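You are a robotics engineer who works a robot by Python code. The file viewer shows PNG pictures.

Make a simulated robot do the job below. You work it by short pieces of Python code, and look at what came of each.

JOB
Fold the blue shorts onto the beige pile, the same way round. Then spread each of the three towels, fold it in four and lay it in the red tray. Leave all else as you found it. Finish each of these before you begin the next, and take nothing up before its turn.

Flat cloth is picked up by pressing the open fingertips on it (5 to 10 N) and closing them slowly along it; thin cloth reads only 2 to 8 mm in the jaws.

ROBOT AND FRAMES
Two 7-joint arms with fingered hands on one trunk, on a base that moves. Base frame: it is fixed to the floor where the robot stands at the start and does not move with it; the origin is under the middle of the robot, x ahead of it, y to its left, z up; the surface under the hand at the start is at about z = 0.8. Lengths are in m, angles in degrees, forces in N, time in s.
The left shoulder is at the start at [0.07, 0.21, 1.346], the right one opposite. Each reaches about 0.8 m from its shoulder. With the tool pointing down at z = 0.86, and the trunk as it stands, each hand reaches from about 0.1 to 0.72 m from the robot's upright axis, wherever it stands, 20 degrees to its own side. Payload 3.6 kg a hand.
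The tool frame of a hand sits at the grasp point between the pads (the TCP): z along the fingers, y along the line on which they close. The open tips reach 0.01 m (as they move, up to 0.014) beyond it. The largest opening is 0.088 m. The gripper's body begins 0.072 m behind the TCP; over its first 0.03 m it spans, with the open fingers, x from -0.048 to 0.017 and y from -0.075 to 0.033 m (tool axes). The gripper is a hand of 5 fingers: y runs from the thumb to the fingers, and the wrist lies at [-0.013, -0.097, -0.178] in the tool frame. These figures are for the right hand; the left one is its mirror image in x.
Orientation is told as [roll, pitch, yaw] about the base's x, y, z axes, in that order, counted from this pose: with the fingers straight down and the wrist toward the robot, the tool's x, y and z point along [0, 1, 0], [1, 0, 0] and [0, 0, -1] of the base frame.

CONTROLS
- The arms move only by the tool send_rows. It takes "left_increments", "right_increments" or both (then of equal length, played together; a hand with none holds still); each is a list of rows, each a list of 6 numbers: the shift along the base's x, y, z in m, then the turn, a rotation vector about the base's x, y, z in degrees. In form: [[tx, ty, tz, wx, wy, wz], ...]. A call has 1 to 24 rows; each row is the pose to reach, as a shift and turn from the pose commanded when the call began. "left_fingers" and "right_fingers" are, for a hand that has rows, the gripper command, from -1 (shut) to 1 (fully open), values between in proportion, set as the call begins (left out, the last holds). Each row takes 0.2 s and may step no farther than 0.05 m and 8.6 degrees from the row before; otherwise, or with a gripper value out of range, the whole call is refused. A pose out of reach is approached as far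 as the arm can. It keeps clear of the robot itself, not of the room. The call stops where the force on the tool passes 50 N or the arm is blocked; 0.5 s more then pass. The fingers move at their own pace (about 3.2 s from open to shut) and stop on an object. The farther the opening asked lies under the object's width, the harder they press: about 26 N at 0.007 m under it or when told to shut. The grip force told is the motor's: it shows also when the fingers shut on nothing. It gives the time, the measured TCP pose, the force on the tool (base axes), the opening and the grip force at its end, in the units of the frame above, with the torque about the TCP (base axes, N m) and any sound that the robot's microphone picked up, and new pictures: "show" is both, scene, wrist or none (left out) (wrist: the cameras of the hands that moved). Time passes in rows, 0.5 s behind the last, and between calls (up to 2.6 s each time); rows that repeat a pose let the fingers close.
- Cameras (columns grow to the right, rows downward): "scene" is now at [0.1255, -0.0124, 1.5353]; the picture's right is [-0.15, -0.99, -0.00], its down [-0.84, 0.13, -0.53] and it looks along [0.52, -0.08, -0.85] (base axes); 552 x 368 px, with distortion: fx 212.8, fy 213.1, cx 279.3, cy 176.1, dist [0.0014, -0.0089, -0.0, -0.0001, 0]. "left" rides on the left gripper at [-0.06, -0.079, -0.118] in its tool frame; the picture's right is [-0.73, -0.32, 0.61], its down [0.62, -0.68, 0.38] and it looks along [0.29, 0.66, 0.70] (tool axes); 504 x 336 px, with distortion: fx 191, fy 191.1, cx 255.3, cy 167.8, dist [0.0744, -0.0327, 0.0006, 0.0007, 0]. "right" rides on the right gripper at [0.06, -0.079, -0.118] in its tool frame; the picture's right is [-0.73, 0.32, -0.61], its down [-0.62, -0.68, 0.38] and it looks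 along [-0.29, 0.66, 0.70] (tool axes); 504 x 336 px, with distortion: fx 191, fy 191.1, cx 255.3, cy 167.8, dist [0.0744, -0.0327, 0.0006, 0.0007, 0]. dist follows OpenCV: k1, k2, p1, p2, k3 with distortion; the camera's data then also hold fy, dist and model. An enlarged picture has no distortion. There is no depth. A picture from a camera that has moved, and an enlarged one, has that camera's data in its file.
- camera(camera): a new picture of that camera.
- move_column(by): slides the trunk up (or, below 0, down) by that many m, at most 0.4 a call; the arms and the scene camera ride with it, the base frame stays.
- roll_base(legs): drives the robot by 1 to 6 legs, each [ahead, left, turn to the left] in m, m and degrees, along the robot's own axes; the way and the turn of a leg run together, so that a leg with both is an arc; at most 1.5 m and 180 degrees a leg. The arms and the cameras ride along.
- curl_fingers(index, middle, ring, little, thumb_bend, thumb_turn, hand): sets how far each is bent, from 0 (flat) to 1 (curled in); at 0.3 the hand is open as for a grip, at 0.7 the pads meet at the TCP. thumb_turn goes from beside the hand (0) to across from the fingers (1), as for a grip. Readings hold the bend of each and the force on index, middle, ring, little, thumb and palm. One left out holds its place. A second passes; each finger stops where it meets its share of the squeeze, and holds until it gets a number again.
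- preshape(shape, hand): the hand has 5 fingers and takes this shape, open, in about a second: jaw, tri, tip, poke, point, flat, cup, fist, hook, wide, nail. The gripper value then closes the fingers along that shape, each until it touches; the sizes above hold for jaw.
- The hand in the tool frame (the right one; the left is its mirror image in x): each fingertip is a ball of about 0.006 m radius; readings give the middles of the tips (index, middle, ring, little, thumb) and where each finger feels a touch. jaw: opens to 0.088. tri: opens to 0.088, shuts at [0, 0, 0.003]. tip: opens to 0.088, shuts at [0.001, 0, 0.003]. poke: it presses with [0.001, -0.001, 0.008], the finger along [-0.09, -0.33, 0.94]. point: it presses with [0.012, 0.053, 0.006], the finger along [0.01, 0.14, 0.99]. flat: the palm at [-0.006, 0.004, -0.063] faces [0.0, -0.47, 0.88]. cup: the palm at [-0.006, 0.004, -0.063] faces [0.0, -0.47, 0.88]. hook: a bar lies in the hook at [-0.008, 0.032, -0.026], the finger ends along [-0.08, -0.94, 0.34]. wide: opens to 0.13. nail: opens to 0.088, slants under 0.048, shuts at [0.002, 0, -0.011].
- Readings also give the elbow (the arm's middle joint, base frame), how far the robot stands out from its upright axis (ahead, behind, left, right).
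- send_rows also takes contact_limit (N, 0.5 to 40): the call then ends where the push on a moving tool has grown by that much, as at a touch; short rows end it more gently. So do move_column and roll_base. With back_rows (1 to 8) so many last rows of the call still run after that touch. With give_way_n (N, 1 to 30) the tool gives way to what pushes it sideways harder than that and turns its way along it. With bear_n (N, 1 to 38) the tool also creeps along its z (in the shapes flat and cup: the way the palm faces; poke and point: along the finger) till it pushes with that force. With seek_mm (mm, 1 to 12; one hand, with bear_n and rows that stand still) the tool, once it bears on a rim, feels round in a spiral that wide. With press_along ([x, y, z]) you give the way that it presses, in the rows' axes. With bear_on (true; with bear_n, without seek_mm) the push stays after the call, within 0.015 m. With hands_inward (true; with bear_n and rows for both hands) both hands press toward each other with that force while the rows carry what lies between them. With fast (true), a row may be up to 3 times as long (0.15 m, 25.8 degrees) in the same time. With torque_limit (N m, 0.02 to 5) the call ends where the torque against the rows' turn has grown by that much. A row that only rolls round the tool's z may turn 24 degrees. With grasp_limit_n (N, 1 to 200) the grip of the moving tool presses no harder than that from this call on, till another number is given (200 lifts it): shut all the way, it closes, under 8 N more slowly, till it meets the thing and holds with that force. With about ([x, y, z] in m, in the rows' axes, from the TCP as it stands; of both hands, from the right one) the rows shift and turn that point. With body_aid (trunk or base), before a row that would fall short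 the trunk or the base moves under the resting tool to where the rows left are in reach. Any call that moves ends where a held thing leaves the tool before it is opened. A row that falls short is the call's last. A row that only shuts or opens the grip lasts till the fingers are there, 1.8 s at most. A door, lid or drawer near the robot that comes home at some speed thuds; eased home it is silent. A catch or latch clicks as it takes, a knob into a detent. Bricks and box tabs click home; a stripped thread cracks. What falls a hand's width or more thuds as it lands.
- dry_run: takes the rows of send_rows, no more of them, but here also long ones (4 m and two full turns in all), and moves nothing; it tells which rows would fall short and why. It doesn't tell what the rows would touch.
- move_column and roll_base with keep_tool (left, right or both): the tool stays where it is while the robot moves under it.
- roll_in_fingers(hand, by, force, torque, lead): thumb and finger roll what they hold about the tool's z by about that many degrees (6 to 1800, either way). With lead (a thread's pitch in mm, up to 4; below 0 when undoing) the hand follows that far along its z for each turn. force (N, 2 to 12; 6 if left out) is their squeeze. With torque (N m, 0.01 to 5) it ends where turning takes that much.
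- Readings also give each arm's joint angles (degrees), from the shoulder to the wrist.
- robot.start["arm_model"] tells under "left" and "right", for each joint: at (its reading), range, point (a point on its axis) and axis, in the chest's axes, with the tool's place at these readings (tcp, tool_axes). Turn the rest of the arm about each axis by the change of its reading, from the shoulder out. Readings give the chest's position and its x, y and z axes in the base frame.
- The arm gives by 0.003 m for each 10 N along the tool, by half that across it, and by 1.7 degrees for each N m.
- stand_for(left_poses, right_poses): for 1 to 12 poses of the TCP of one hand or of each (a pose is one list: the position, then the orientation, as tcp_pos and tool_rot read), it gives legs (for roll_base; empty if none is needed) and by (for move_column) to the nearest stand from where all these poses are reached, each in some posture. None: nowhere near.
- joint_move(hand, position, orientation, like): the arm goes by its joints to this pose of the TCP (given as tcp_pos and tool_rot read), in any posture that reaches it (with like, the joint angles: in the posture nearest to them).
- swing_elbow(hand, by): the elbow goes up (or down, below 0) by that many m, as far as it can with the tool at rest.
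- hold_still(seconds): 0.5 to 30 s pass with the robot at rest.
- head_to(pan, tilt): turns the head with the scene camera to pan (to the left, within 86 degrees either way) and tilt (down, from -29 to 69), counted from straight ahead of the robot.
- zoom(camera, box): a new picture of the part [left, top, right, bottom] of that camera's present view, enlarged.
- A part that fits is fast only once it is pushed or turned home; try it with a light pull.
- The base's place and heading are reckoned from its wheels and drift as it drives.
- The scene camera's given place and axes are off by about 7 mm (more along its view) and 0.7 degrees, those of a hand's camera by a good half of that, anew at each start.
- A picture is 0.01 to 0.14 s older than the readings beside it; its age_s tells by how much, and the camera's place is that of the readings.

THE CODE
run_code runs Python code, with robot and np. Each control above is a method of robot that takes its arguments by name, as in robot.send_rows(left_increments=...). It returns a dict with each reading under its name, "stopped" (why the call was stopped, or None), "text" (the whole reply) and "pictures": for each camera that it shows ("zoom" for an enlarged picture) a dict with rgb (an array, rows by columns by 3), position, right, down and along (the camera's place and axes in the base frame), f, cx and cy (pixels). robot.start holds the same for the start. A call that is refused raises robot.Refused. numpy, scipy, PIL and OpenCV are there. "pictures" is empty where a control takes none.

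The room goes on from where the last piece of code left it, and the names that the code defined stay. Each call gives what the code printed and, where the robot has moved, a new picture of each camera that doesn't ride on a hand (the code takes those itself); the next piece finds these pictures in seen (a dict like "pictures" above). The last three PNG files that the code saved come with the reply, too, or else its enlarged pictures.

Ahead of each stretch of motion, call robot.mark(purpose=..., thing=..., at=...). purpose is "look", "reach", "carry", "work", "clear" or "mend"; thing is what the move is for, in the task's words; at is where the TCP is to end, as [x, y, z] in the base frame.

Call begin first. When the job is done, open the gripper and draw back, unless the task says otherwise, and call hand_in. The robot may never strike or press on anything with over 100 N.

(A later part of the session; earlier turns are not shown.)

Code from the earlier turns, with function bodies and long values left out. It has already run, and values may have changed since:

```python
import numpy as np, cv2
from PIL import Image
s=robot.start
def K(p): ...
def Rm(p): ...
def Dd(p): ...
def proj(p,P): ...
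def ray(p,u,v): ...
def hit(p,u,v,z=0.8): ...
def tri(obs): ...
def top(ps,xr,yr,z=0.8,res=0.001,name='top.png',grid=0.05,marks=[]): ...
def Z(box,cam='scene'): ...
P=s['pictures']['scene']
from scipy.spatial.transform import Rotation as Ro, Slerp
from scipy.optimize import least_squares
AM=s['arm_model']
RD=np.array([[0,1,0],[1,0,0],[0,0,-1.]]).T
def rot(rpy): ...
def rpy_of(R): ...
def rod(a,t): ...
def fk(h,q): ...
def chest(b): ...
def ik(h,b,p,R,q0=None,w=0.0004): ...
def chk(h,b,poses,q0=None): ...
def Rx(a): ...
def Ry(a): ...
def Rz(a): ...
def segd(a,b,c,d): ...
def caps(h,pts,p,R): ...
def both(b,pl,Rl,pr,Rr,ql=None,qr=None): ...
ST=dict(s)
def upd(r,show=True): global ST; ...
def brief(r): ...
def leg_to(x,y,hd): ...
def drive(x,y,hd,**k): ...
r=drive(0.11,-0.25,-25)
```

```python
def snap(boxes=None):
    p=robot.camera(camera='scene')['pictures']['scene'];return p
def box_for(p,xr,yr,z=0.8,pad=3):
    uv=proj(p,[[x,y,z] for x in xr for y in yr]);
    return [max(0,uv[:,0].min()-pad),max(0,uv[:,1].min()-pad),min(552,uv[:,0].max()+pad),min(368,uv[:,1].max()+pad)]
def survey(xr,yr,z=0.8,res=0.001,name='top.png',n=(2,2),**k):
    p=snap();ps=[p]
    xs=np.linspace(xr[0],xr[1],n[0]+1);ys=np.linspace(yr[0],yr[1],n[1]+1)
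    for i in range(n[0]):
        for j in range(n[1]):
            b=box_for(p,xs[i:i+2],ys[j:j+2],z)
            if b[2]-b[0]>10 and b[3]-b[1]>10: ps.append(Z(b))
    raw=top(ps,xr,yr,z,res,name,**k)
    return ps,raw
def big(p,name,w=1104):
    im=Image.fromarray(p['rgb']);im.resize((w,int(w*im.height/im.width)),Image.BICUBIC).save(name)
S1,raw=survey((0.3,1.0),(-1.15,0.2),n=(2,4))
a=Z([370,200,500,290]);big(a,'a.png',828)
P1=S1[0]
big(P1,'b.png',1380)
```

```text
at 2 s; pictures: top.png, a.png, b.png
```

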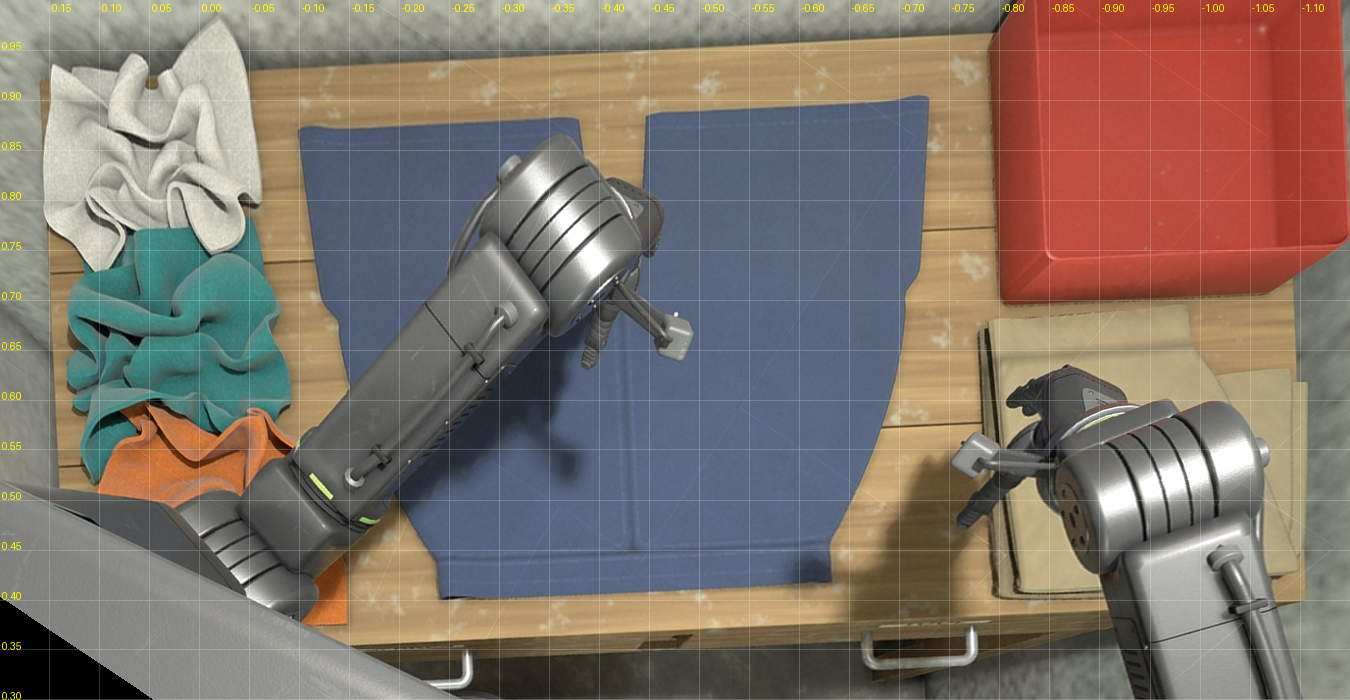

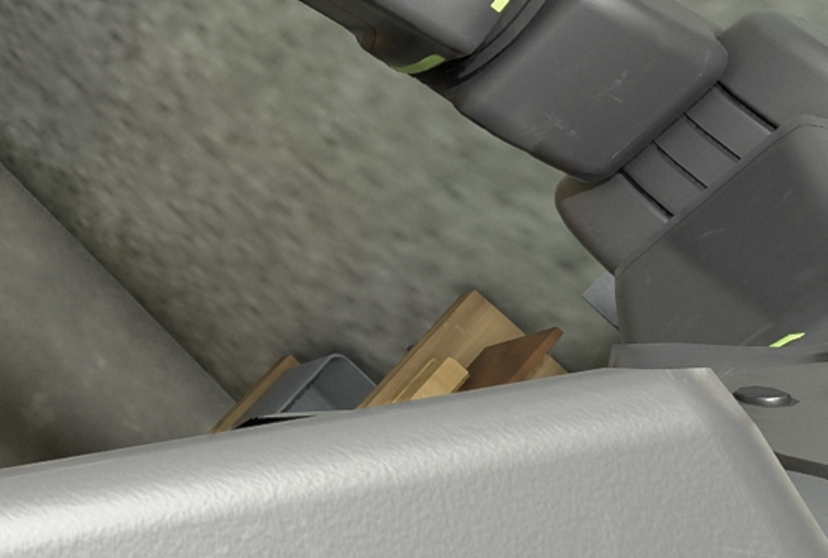

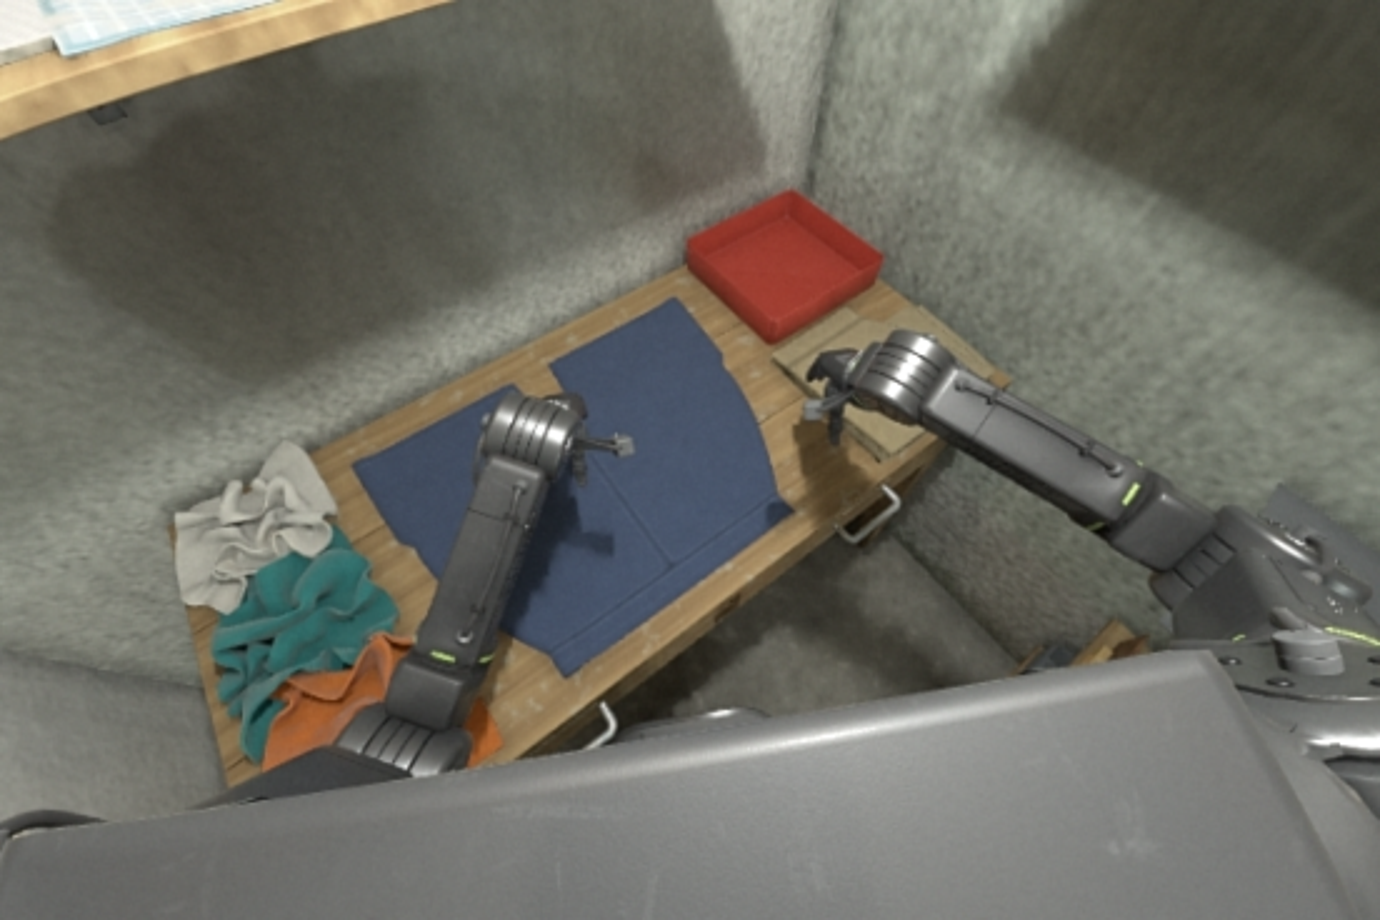

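```python
def hity(p,u,v,y):
    d=ray(p,u,v);o=np.array(p['position']);return o+d*(y-o[1])/d[1]
for uv in ((1115,620),(1042,644),(1275,487)): print(hity(P1,uv[0]/2.5,uv[1]/2.5,-1.16))
print('wall',hit(P1,890/2.5,545/2.5,0),hit(P1,1010/2.5,660/2.5,0))
print('bracket',tri([(P,215/2.5,15/2.5),(P1,105/2.5,118/2.5)]))
robot.mark(purpose='look',thing='room beside the beige pile',at=ST['right_tcp_pos'])
r=upd(robot.head_to(pan=-62,tilt=45),False)
P2=r['pictures']['scene'];big(P2,'a.png',1380)
```

```text
[-0.0296 -1.16    0.4439]
[-0.0242 -1.16    0.1844]
[ 0.0551 -1.16    0.8916]
wall [ 0.3821 -1.1298  0.    ] [-0.0358 -1.1671  0.    ]
bracket [-0.9405 -0.6012  1.9036]
at 4 s; pictures: scene, a.png
```

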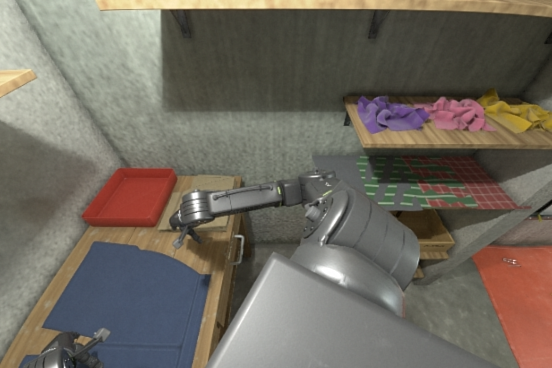

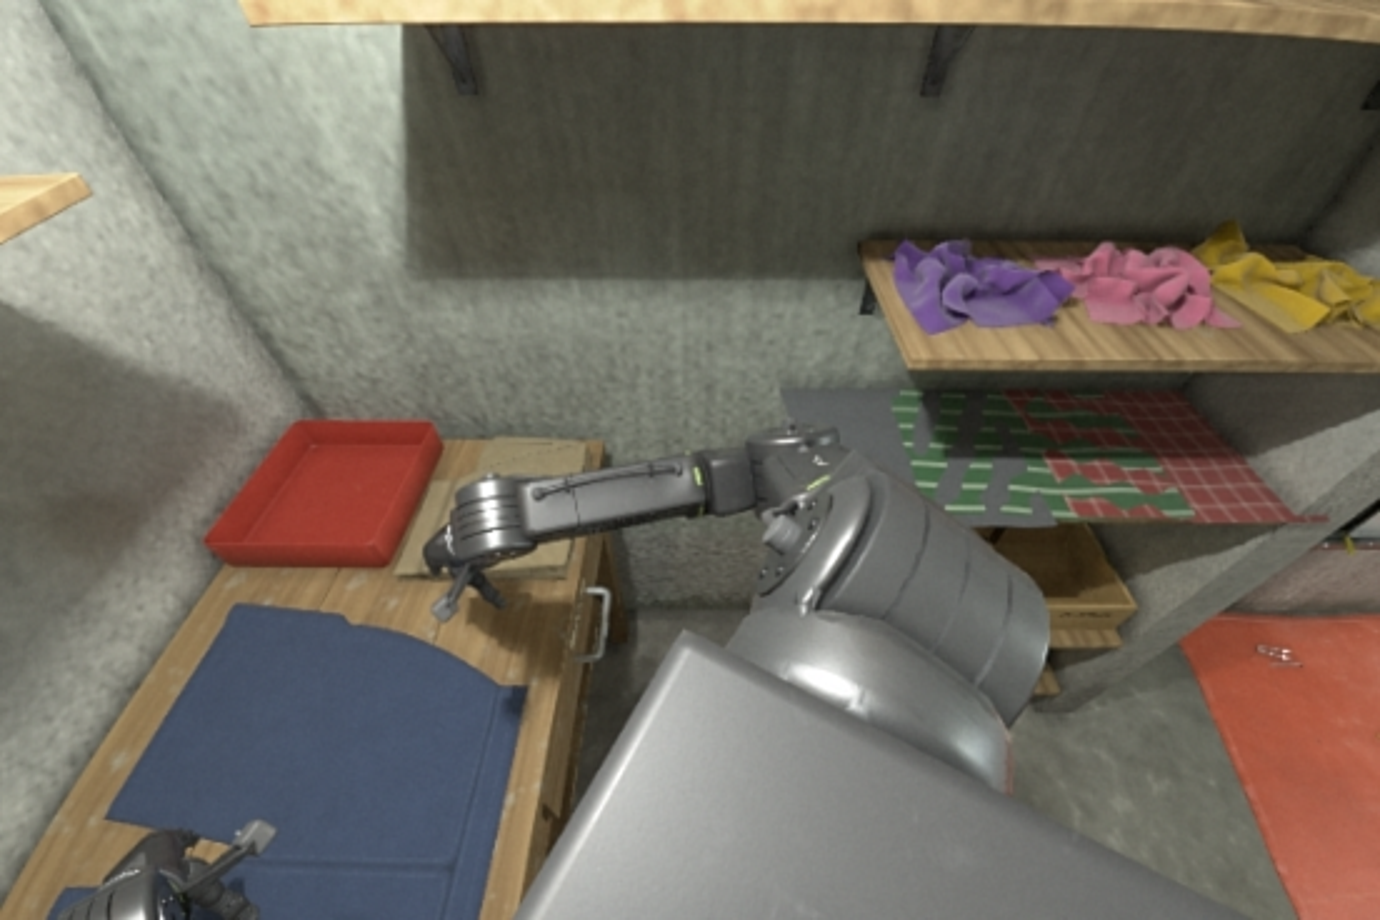

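```python
def hitplane(p,u,v,n,p0):
    d=ray(p,u,v);o=np.array(p['position']);n=np.array(n,float);return o+d*((np.array(p0)-o)@n)/(d@n)
nw=[-0.047,1,0];pw=[0.38,-1.135,0]
print('floor/wall',hit(P2,640/2.5,610/2.5,0),hit(P2,740/2.5,610/2.5,0))
A=hitplane(P2,860/2.5,242/2.5,nw,pw);print('shelf towels back',A,'front',hit(P2,908/2.5,363/2.5,A[2]),hit(P2,1370/2.5,365/2.5,A[2]))
A=hitplane(P2,782/2.5,390/2.5,nw,pw);print('shelf cover back',A,'front',hit(P2,1055/2.5,525/2.5,A[2]),hit(P2,1325/2.5,520/2.5,A[2]))
print('low shelves front',hit(P2,1118/2.5,645/2.5,0.45),hit(P2,1057/2.5,692/2.5,0.17),'post',hit(P2,1035/2.5,708/2.5,0))
print('top bracket',hitplane(P2,468/2.5,95/2.5,nw,pw))
for y in(-0.95,-0.9,-0.85):print('top shelf',hity(P2,250/2.5,25/2.5,y))
print('corner',hitplane(P2,300/2.5,385/2.5,nw,pw),hitplane(P2,100/2.5,100/2.5,nw,pw),hitplane(P1,815/2.5,150/2.5,nw,pw))
# back shelf front lower edge: planes from two views
def pl(p,a,b): n=np.cross(ray(p,a[0]/2.5,a[1]/2.5),ray(p,b[0]/2.5,b[1]/2.5));return n/np.linalg.norm(n),np.array(p['position'])
n1,o1=pl(P1,(0,139),(455,0));
for (p,uv) in((P,(0,26)),(P,(130,0)),(P2,(91,194))): print('back shelf',hitplane(p,uv[0]/2.5,uv[1]/2.5,n1,o1))
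print('back bracket',hitplane(P1,105/2.5,122/2.5,[1,0.047,0],[0.985,-0.3,0]),hitplane(P,215/2.5,20/2.5,[1,0.047,0],[0.985,-0.3,0]))
for x in(0.7,0.75,0.8): print(hitplane(P2,91/2.5,194/2.5,[1,0,0],[x,0,0]))
```

```text
floor/wall [ 0.3878 -1.1607  0.    ] [ 0.0754 -1.177   0.    ]
shelf towels back [-0.0353 -1.1545  1.1994] front [-0.0394 -0.8565  1.1994] [-0.5655 -0.8842  1.1994]
shelf cover back [ 0.0488 -1.1506  0.913 ] front [-0.334  -0.8619  0.913 ] [-0.7514 -0.8906  0.913 ]
low shelves front [-0.701  -0.9044  0.45  ] [-0.7068 -0.9088  0.17  ] post [-0.7355 -0.9286  0.    ]
top bracket [ 0.4937 -1.1297  1.3872]
top shelf [ 0.6016 -0.95    1.4817]
top shelf [ 0.564  -0.9     1.4879]
top shelf [ 0.5263 -0.85    1.4941]
corner [ 0.9508 -1.1082  0.9207] [ 0.9695 -1.1073  1.3891] [ 0.9686 -1.1073  0.936 ]
back shelf [0.6236 0.4037 1.3903]
back shelf [0.6023 0.2932 1.3994]
back shelf [-5.5022  4.1913  3.315 ]
back bracket [ 0.9777 -0.1447  1.271 ] [0.9503 0.4391 1.2721]
[ 0.7    -0.8016  1.388 ]
[ 0.75   -0.8418  1.3725]
[ 0.8    -0.8821  1.357 ]
at 4 s; pictures: none, as the robot has not moved
```

```python
from scipy.interpolate import CubicSpline, PchipInterpolator
from scipy.spatial.transform import RotationSpline
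def cur(h): return np.array(ST[h+'_tcp_pos'],float),rot(ST[h+'_tool_rot'])
def asR(o): return rot(o) if np.ndim(o)==1 else np.array(o)
def plan(wl=None,wr=None,v=0.04,w=7.0,n=None,ease=0.6,start=None):
    # waypoints [(pos,ori),...]; equal counts are passed together
    H={h:x for h,x in(('left',wl),('right',wr)) if x}
    ctl={}
    for h,x in H.items():
        p0,R0=cur(h) if not(start and h in start) else start[h]
        Ps=[p0]+[np.array(a[0],float) for a in x];Rs=[R0]
        for a in x: Rs.append(Rs[-1] if a[1] is None else asR(a[1]))
        d=[max(np.linalg.norm(Ps[i+1]-Ps[i])/v,np.degrees(Ro.from_matrix(Rs[i+1]@Rs[i].T).magnitude())/w,0.3) for i in range(len(x))]
        ctl[h]=[np.array(Ps),Rs,np.array(d)]
    if len(H)==2 and len(wl)==len(wr):
        d=np.maximum(ctl['left'][2],ctl['right'][2]);ctl['left'][2]=ctl['right'][2]=d
    N=n or int(np.ceil(max(c[2].sum() for c in ctl.values())*(1+0.25*ease)))
    while True:
        u=np.arange(0,N+1)/N;u=(1-ease)*u+ease*(3*u*u-2*u**3)
        out={};ok=True
        for h,(Ps,Rs,d) in ctl.items():
            t=np.r_[0,np.cumsum(d)]/d.sum();t[-1]=1
            Pp=PchipInterpolator(t,Ps)(u)
            rv=np.array([Ro.from_matrix(R@Rs[0].T).as_rotvec() for R in Rs])
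            RV=PchipInterpolator(t,rv)(u)
            RR=Ro.from_rotvec(RV)
            if np.linalg.norm(np.diff(Pp,axis=0),axis=1).max()>0.049 or np.degrees((RR[1:]*RR[:-1].inv()).magnitude()).max()>8.4: ok=False
            out[h]=(Pp,[R@Rs[0] for R in RR.as_matrix()])
        if ok:return out
        N+=1
def rows_of(pl,i0,i1):
    return {h+'_increments':[[float(a) for a in np.r_[P[i]-P[i0],np.degrees(Ro.from_matrix(R[i]@R[i0].T).as_rotvec())]] for i in range(i0+1,i1+1)] for h,(P,R) in pl.items()}
def dry(pl):
    N=len(next(iter(pl.values()))[0])-1
    idx=list(range(1,N+1)) if N<=24 else list(np.round(np.linspace(1,N,24)).astype(int))
    rw=rows_of(pl,0,N);rw={k:[x[i-1] for i in idx] for k,x in rw.items()}
    r=robot.dry_run(**rw);t='\n'.join(l for l in r['text'].split('\n') if 'fingertips' not in l);print('dry N=%d:'%N,t);return t
def run(pl,lf=None,rf=None,**k):
    N=len(next(iter(pl.values()))[0])-1;i=0
    nc=int(np.ceil(N/24));cuts=np.round(np.linspace(0,N,nc+1)).astype(int)
    for a,b in zip(cuts[:-1],cuts[1:]):
        kw=rows_of(pl,a,b);kw.update(k)
        if a==0:
            if lf is not None:kw['left_fingers']=lf
            if rf is not None:kw['right_fingers']=rf
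        r=upd(robot.send_rows(**kw))
        if r['stopped']:break
    return r
def gv(wd): return float(np.clip(wd/0.088*2-1,-1,1))
RLp=Ry(-8)@rot((0,0,-65));RRp=rot((0,0,75))
upd(robot.head_to(pan=12,tilt=52),False)
pl=plan([((0.83,-0.148,0.98),RLp)],[((0.43,-0.28,0.98),RRp)])
dry(pl)
```

```text
dry N=17: every row is in reach
at 6 s; pictures: scene
```

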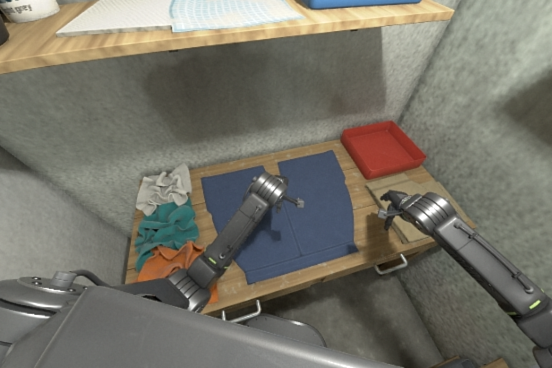

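```python
S1b,raw=survey((0.3,1.0),(-1.15,0.2),n=(2,4),name='top.png')
robot.mark(purpose='reach',thing='blue shorts',at=[0.83,-0.148,0.85])
r=run(pl,lf=gv(0.062),rf=gv(0.062))
r=upd(robot.move_column(by=-0.13))
print(r['chest position'],r['stands out'],r['left_fingertips'],r['right_fingertips'])
def cam(h): return robot.camera(camera=h)['pictures'][h]
def pair(name='w.png'):
    a=cam('left');b=cam('right')
    Image.fromarray(np.hstack([a['rgb'],b['rgb']])).resize((1512,504),Image.BICUBIC).save(name);return a,b
La,Ra=pair()
```

```text
t=10.6 stop=None
 L p[0.8296, -0.1464, 0.9806] r[6.9, -3.6, -65.3] F[-0.1, -0.1, 0.1] w0.0616 ff[0.0, 0.0, 0.0, 0.1, 0.0, 0.0] el[0.488, 0.013, 1.163] q[33, 41, -14, 62, 71, -62, -58]
 R p[0.4297, -0.2791, 0.981] r[-0.1, 0.2, 75.2] F[-0.1, -0.3, -0.1] w0.0616 ff[0.0, 0.0, 0.0, 0.1, 0.0, 0.0] el[0.251, -0.616, 1.121] q[41, 15, -78, 110, 54, -66, -16]
 extra {"left joints allow a turn about the tool's z of": [30.0, -160.0], "right joints allow a turn about the tool's z of": [50.0, -110.0]}
t=12.8 stop=None
 L p[0.8291, -0.1471, 0.8513] r[7.0, -3.6, -65.3] F[-0.2, -0.1, 0.1] w0.0616 ff[0.0, 0.0, 0.0, 0.0, 0.0, 0.1] el[0.488, 0.012, 1.033] q[33, 41, -14, 62, 71, -62, -57]
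 R p[0.4293, -0.2786, 0.8515] r[-0.1, 0.2, 75.2] F[-0.2, -0.1, 0.1] w0.0616 ff[0.0, 0.0, 0.0, 0.0, 0.0, 0.0] el[0.254, -0.617, 0.993] q[42, 15, -79, 110, 54, -66, -16]
[0.1183, -0.2616, 1.2158] [0.66, 0.27, 0.53, 0.32] [[-0.0051, 0.0372, 0.0041], [0.0094, 0.0373, 0.0032], [0.0227, 0.0367, 0.0003], [0.0363, 0.0377, -0.0123], [0.001, -0.0384, 0.0019]] [[0.0043, 0.0377, 0.0038], [-0.0086, 0.0372, 0.002], [-0.0228, 0.0366, 0.0], [-0.0361, 0.0392, -0.0123], [0.0006, -0.0382, 0.003]]
at 13 s; pictures: scene, top.png, w.png
```

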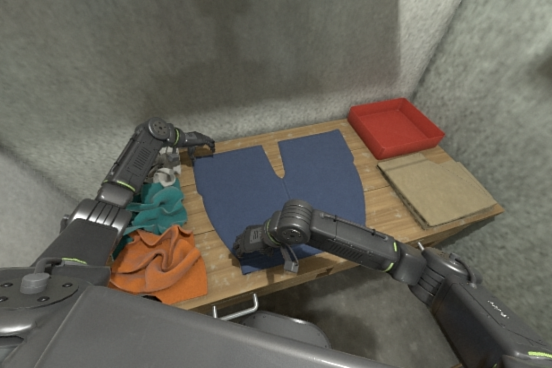

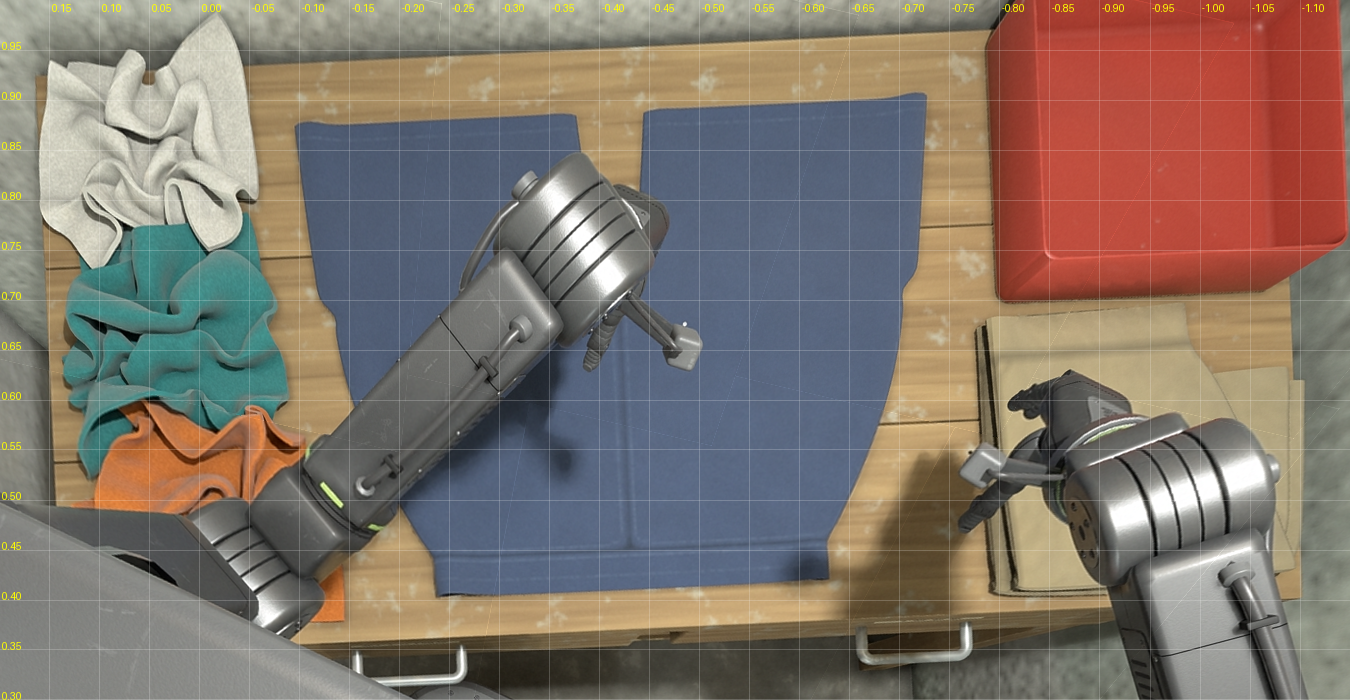

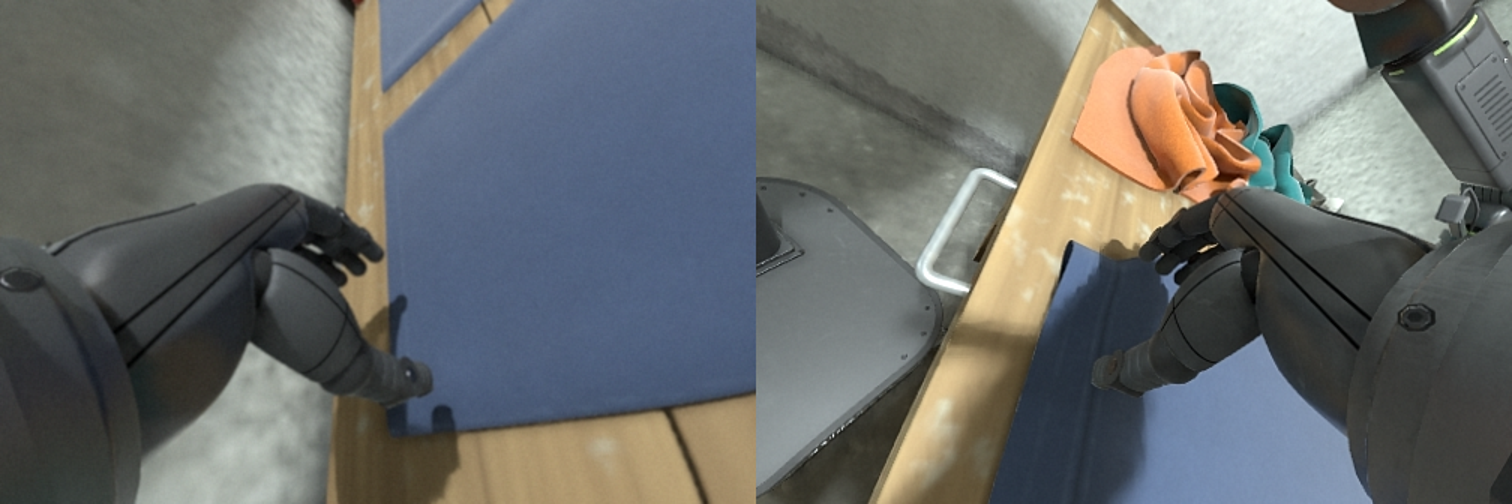

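```python
def tips(h):
    p,R=cur(h);return p+np.array(ST[h+'_fingertips'])@R.T
def side(names,out):
    ims=[Image.open(n) for n in names];H=max(i.height for i in ims)
    I=Image.new('RGB',(sum(i.width for i in ims),H));x=0
    for i in ims:I.paste(i,(x,0));x+=i.width
    I.save(out)
import os
def T(ps,xr,yr,z=0.8,res=0.001,grid=0.05,marks=[]):
    top(ps,xr,yr,z,res,'/tmp/_t.png',grid,marks);im=Image.open('/tmp/_t.png').copy();os.remove('/tmp/_t.png');return im
def cat(ims,out):
    H=max(i.height for i in ims);I=Image.new('RGB',(sum(i.width for i in ims),H));x=0
    for i in ims:I.paste(i,(x,0));x+=i.width
    I.save(out)
cat([T(La,(0.72,0.92),(-0.26,-0.04),0.802,0.0004,0.02,tips('left')),T(Ra,(0.33,0.53),(-0.38,-0.16),0.802,0.0004,0.02,tips('right'))],'a.png')
z=Z([170,140,250,240],'right');big(z,'b.png',600)
for zz in(0.15,0.2,0.25,0.3):
    print(zz,[np.round(Rz(25)@(hit(Ra,(u-756)/1.5,v/1.5,zz)-[0.114,-0.262,0]),3) for u,v in((803,252),(780,245),(790,232),(940,320),(810,190),(780,470))])
```

```text
0.15 [array([-0.087,  0.143,  0.15 ]), array([-0.118,  0.127,  0.15 ]), array([-0.134,  0.153,  0.15 ]), array([0.179, 0.211, 0.15 ]), array([-0.199,  0.232,  0.15 ]), array([ 0.207, -0.103,  0.15 ])]
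0.2 [array([-0.067,  0.136,  0.2  ]), array([-0.096,  0.121,  0.2  ]), array([-0.11 ,  0.146,  0.2  ]), array([0.184, 0.2  , 0.2  ]), array([-0.172,  0.22 ,  0.2  ]), array([ 0.209, -0.095,  0.2  ])]
0.25 [array([-0.047,  0.13 ,  0.25 ]), array([-0.074,  0.115,  0.25 ]), array([-0.087,  0.138,  0.25 ]), array([0.188, 0.189, 0.25 ]), array([-0.144,  0.208,  0.25 ]), array([ 0.212, -0.086,  0.25 ])]
0.3 [array([-0.026,  0.123,  0.3  ]), array([-0.051,  0.109,  0.3  ]), array([-0.064,  0.131,  0.3  ]), array([0.192, 0.178, 0.3  ]), array([-0.117,  0.195,  0.3  ]), array([ 0.214, -0.078,  0.3  ])]
at 13 s; pictures: a.png, b.png
```

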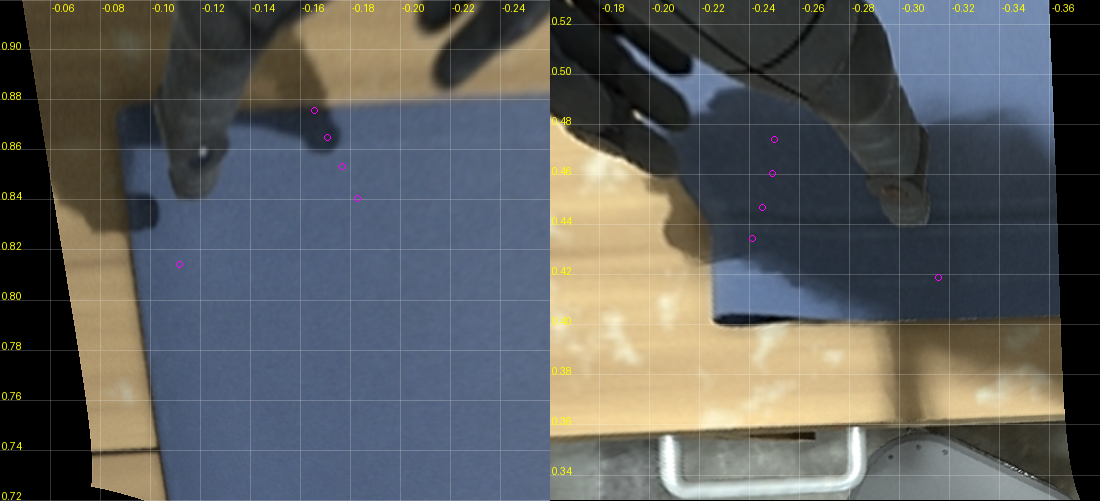

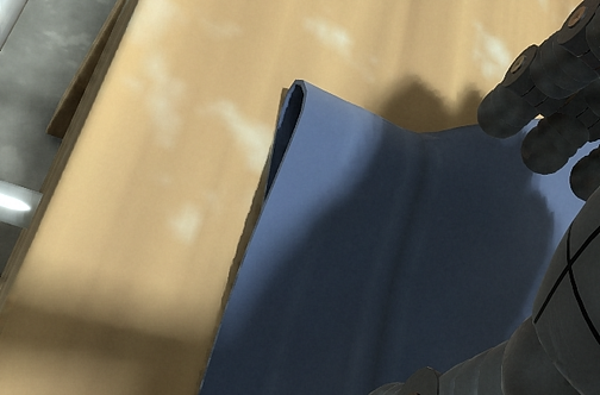

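```python
robot.mark(purpose='reach',thing='blue shorts',at=[0.83,-0.141,0.812])
pl=plan([((0.83,-0.141,0.822),RLp)],[((0.428,-0.273,0.822),RRp)],v=0.015);dry(pl)
r=run(pl)
def still(n): return [[0,0,0,0,0,0]]*n
r=upd(robot.send_rows(left_increments=still(5),right_increments=still(5),bear_n=7))
print(tips('left'),tips('right'))
Lb,Rb=pair()
```

```text
dry N=3: every row is in reach
t=14.0 stop=None
 L p[0.8304, -0.1409, 0.8209] r[7.1, -3.2, -65.3] F[0.3, -0.1, 0.2] w0.0616 ff[0.0, 0.0, 0.1, 0.1, 0.0, 0.1] el[0.488, 0.003, 1.028] q[33, 39, -14, 56, 71, -60, -63]
 R p[0.4279, -0.273, 0.8216] r[0.1, -0.2, 74.7] F[0.1, 0.2, 0.3] w0.0616 ff[0.1, 0.0, 0.0, 0.0, 0.0, 0.0] el[0.245, -0.611, 0.983] q[39, 15, -80, 107, 52, -62, -18]
 extra {"left joints allow a turn about the tool's z of": [30.0, -160.0], "right joints allow a turn about the tool's z of": [70.0, -110.0]}
t=15.6 stop=None
 L p[0.8315, -0.1408, 0.8126] r[7.3, -2.8, -65.2] F[-0.8, -1.6, 9.4] w0.0644 ff[0.0, 0.1, 0.0, 0.1, 0.0, 0.0] el[0.491, -0.003, 1.028] q[34, 38, -14, 53, 71, -59, -65]
 R p[0.4274, -0.2737, 0.8116] r[-0.1, -0.3, 74.6] F[0.9, 0.9, 4.9] w0.0616 ff[0.0, 0.1, 0.0, 0.1, 0.0, 0.0] el[0.242, -0.609, 0.981] q[38, 15, -81, 105, 52, -60, -19]
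 extra {'left_mean force': [-0.17, -0.33, 2.92], 'right_mean force': [0.21, 0.28, 1.72], "left joints allow a turn about the tool's z of": [20.0, -160.0], "right joints allow a turn about the tool's z of": [80.0, -110.0]}
[[ 0.8431 -0.1766  0.8097]
 [ 0.856  -0.1706  0.8124]
 [ 0.8673 -0.1645  0.817 ]
 [ 0.8782 -0.1598  0.8312]
 [ 0.8167 -0.1074  0.8071]] [[ 0.4333 -0.2362  0.808 ]
 [ 0.4456 -0.2401  0.8098]
 [ 0.4591 -0.2445  0.8118]
 [ 0.4726 -0.2456  0.8242]
 [ 0.4171 -0.3088  0.8093]]
at 16 s; pictures: scene, w.png
```

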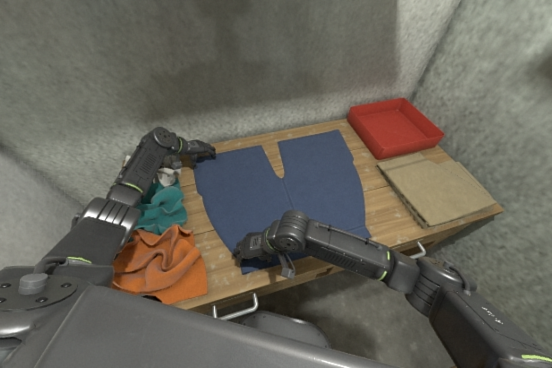

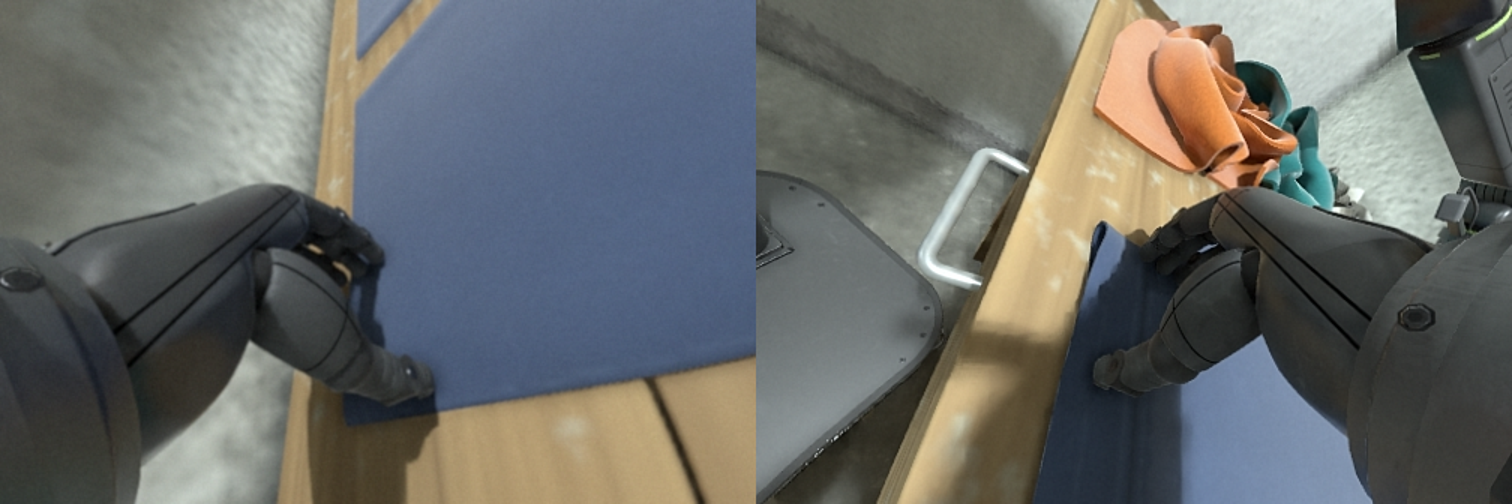

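```python
r=upd(robot.send_rows(left_increments=still(11),right_increments=still(11),left_fingers=-1,right_fingers=-1,bear_n=7))
print(tips('left'),tips('right'),r['left_finger_force'],r['right_finger_force'])
Lb,Rb=pair()
cat([Image.fromarray(Z([200,150,340,300],'left')['rgb']),Image.fromarray(Z([170,130,310,280],'right')['rgb'])],'a.png')
```

```text
t=21.4 stop=None
 L p[0.8324, -0.1408, 0.8123] r[7.6, -3.5, -65.3] F[0.2, 0.6, 7.5] w0.0044 ff[0.0, 0.0, 0.1, 0.0, 0.1, 0.1] el[0.49, -0.003, 1.026] q[34, 38, -14, 53, 71, -58, -65]
 R p[0.4287, -0.2734, 0.813] r[-0.1, -0.3, 74.7] F[0.7, 0.5, 6.9] w0.0000 ff[0.0, 0.0, 0.1, 0.0, 0.0, 0.0] el[0.243, -0.609, 0.981] q[39, 15, -81, 105, 52, -60, -19]
 extra {'left_mean force': [0.06, 0.34, 7.38], 'right_mean force': [0.47, -0.96, 6.78], "left joints allow a turn about the tool's z of": [20.0, -160.0], "right joints allow a turn about the tool's z of": [80.0, -110.0]}
[[ 0.8338 -0.1565  0.8072]
 [ 0.8408 -0.1381  0.813 ]
 [ 0.8544 -0.1324  0.8145]
 [ 0.8651 -0.1284  0.8271]
 [ 0.8286 -0.1478  0.8162]] [[ 0.4239 -0.271   0.8098]
 [ 0.4389 -0.2734  0.8095]
 [ 0.4504 -0.2804  0.8128]
 [ 0.4632 -0.2832  0.8241]
 [ 0.4276 -0.2848  0.8099]] 25.4 25.7
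at 22 s; pictures: scene, w.png, a.png
```

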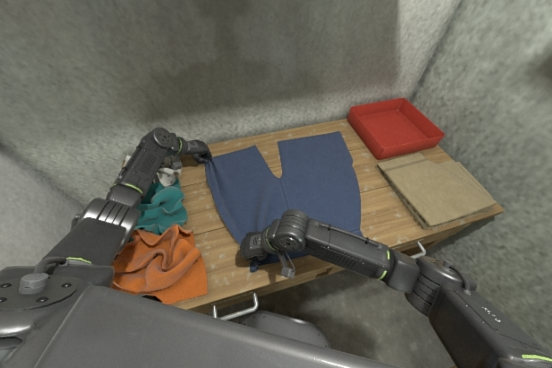

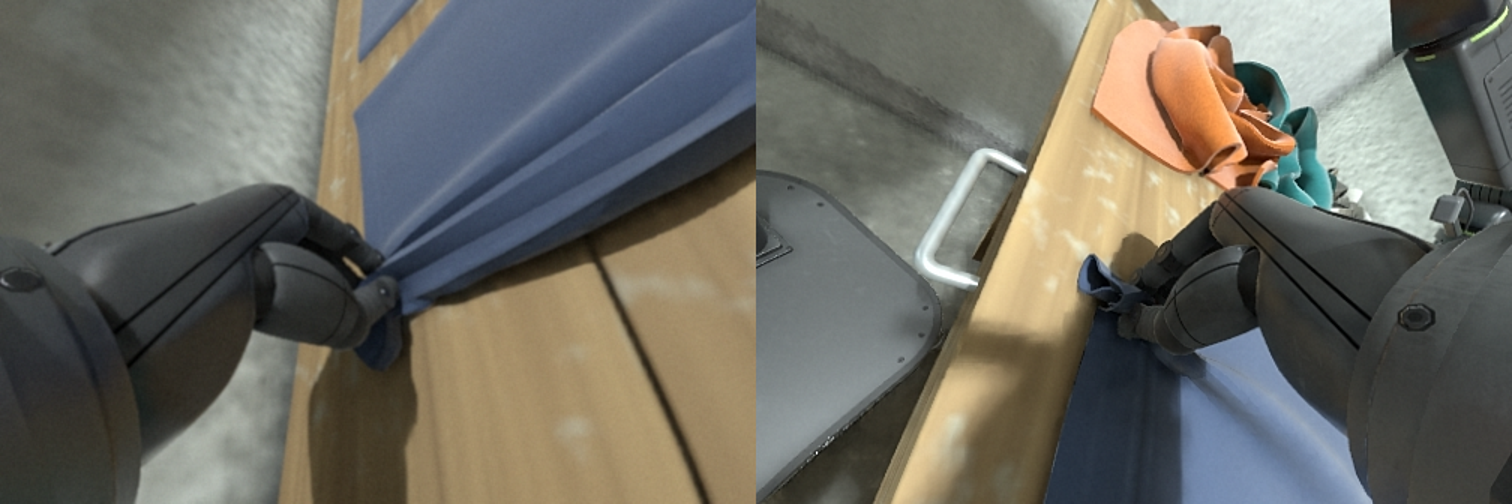

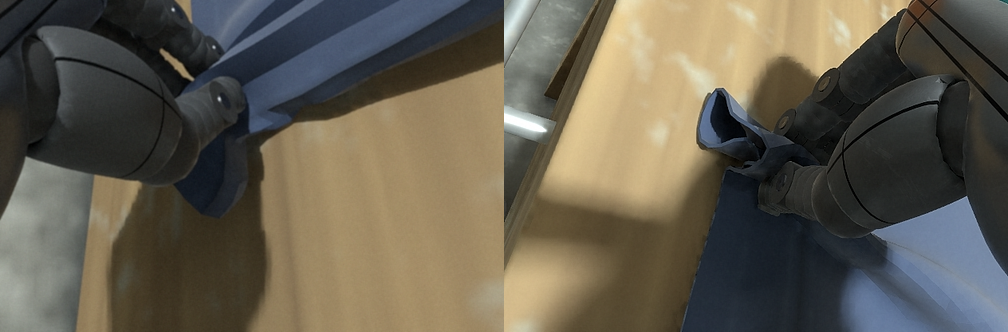

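```python
S2,raw=survey((0.3,1.0),(-0.85,0.05),n=(2,3),name='top.png',marks=[cur('left')[0],cur('right')[0]])
```

```text
at 25 s; pictures: top.png
```

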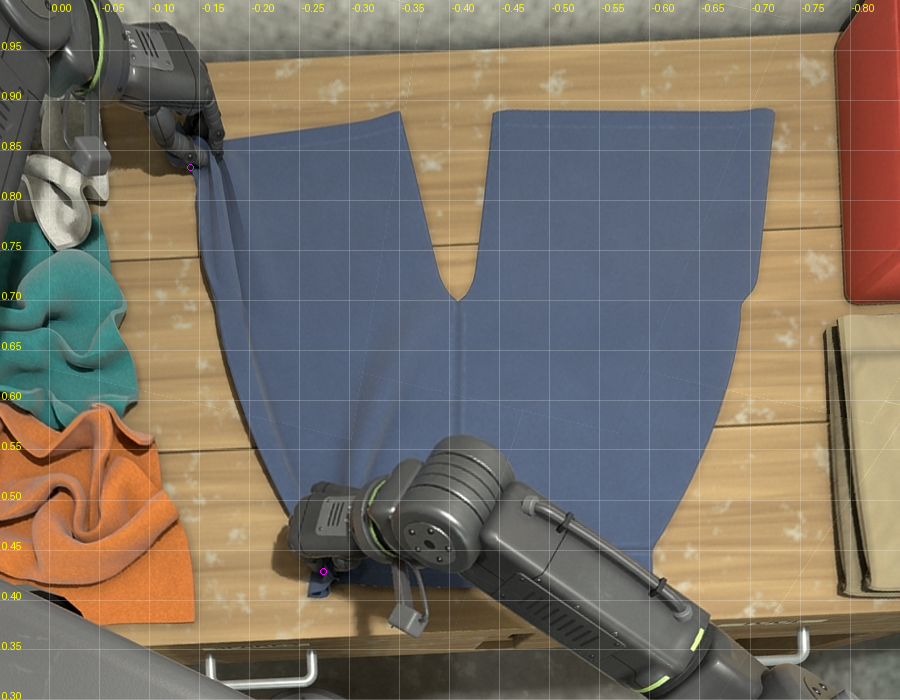

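```python
b2=(0.14,-0.44,-25,1.216)
ql=ST['left_joint angles'];qr=ST['right_joint angles']
both(b2,(0.84,-0.64,0.84),Ry(-28)@rot((0,0,-65)),(0.43,-0.52,0.83),Rx(25)@RRp,ql,qr)
both(b2,(0.84,-0.64,0.84),Rx(15)@Ry(-35)@rot((0,0,-65)),(0.43,-0.52,0.83),Rx(35)@RRp,ql,qr)
robot.mark(purpose='work',thing='blue shorts',at=[0.825,-0.315,1.015])
RL1=Ry(-28)@rot((0,0,-65))
pl=plan([((0.832,-0.165,0.87),RLp),((0.828,-0.23,0.96),Ry(-18)@rot((0,0,-65))),((0.822,-0.315,1.015),RL1)],
        [((0.427,-0.285,0.84),RRp),((0.423,-0.30,0.868),Rx(5)@RRp),((0.418,-0.32,0.885),Rx(10)@RRp)],v=0.025)
t=dry(pl)
if 'every row' in t:
    r=run(pl);Lb,Rb=pair()
```

```text
L 0.000 0.0 [ 41   3 -21  53  20 -37 -37] [ 0.5  -0.37  1.  ] | R 0.000 0.0 [ 24  31 -62 107  87 -51 -56] [ 0.17 -0.84  0.97] clear 0.123
L 0.000 0.0 [ 44   2 -30  51   4 -42 -29] [ 0.5  -0.38  1.01] | R 0.000 0.0 [ 15  28 -51 101  97 -57 -69] [ 0.15 -0.81  0.95] clear 0.124
dry N=13: every row is in reach
t=28.3 stop=None
 L p[0.8213, -0.3151, 1.0113] r[25.5, -11.1, -67.4] F[-2.2, 0.9, -1.0] w0.0024 ff[0.0, 0.0, 0.0, 0.0, 0.1, 0.1] el[0.513, -0.039, 1.04] q[42, 34, -23, 91, 42, -64, -26]
 R p[0.4178, -0.3204, 0.883] r[2.7, -9.7, 74.7] F[3.1, 0.4, -0.3] w0.0000 ff[0.0, 0.0, 0.0, 0.0, 0.0, 0.1] el[0.214, -0.667, 1.003] q[40, 27, -72, 118, 67, -59, -24]
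 extra {"left joints allow a turn about the tool's z of": [90.0, -110.0], "right joints allow a turn about the tool's z of": [60.0, -180.0]}
at 28 s; pictures: scene, w.png
```

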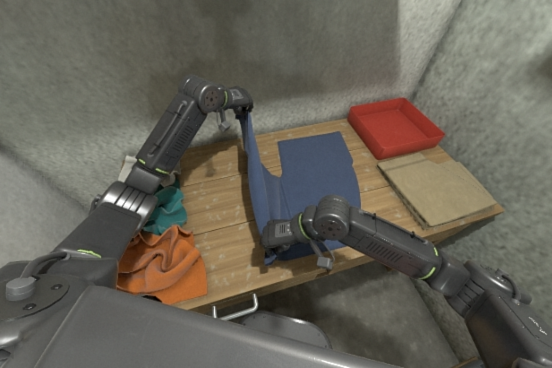

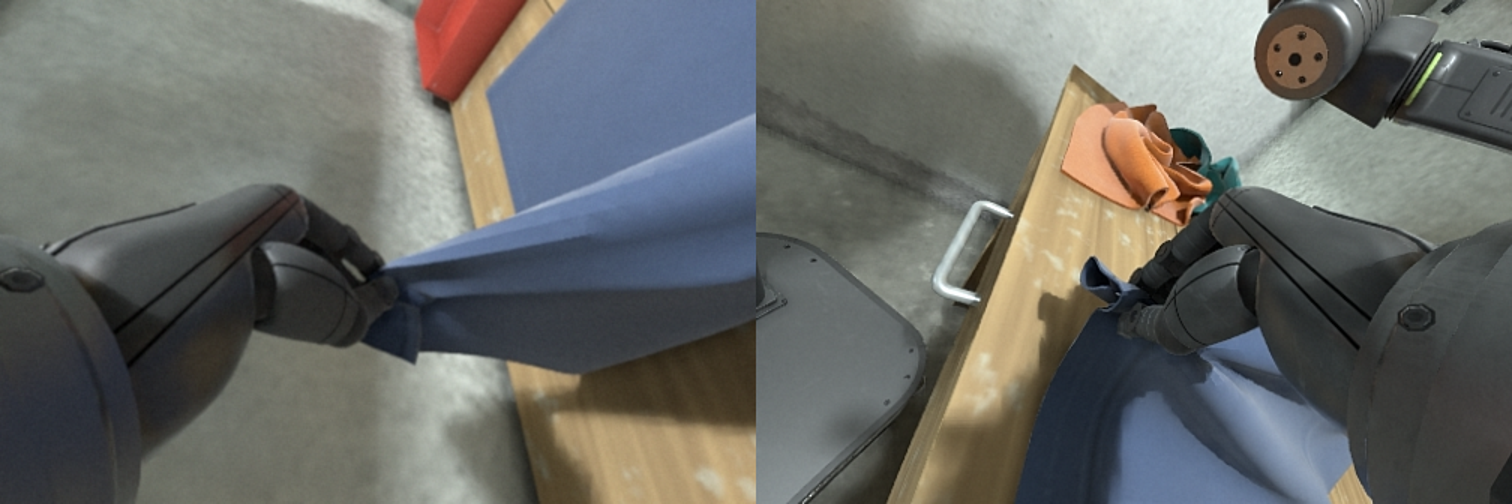

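```python
robot.mark(purpose='work',thing='blue shorts',at=[0.845,-0.49,1.01])
r=drive(0.135,-0.435,-25)
S3,raw=survey((0.3,1.0),(-0.85,0.05),n=(2,3),name='top.png',marks=[cur('left')[0],cur('right')[0]])
Lb,Rb=pair()
```

```text
t=30.5 stop=None
 L p[0.8407, -0.4938, 1.0113] r[25.4, -11.2, -67.7] F[-2.2, 0.4, -0.6] w0.0024 ff[0.0, 0.0, 0.1, 0.1, 0.0, 0.1] el[0.534, -0.217, 1.04] q[42, 34, -23, 91, 42, -64, -26]
 R p[0.4374, -0.4974, 0.8826] r[2.7, -9.6, 74.4] F[2.6, -0.1, -0.2] w0.0000 ff[0.0, 0.0, 0.0, 0.0, 0.0, 0.1] el[0.232, -0.843, 1.003] q[40, 27, -72, 118, 67, -59, -24]
 base [0.1343, -0.4412, -25.3] [0.69, 0.27, 0.45, 0.39] [0.1382, -0.438, 1.2159]
at 31 s; pictures: scene, top.png, w.png
```

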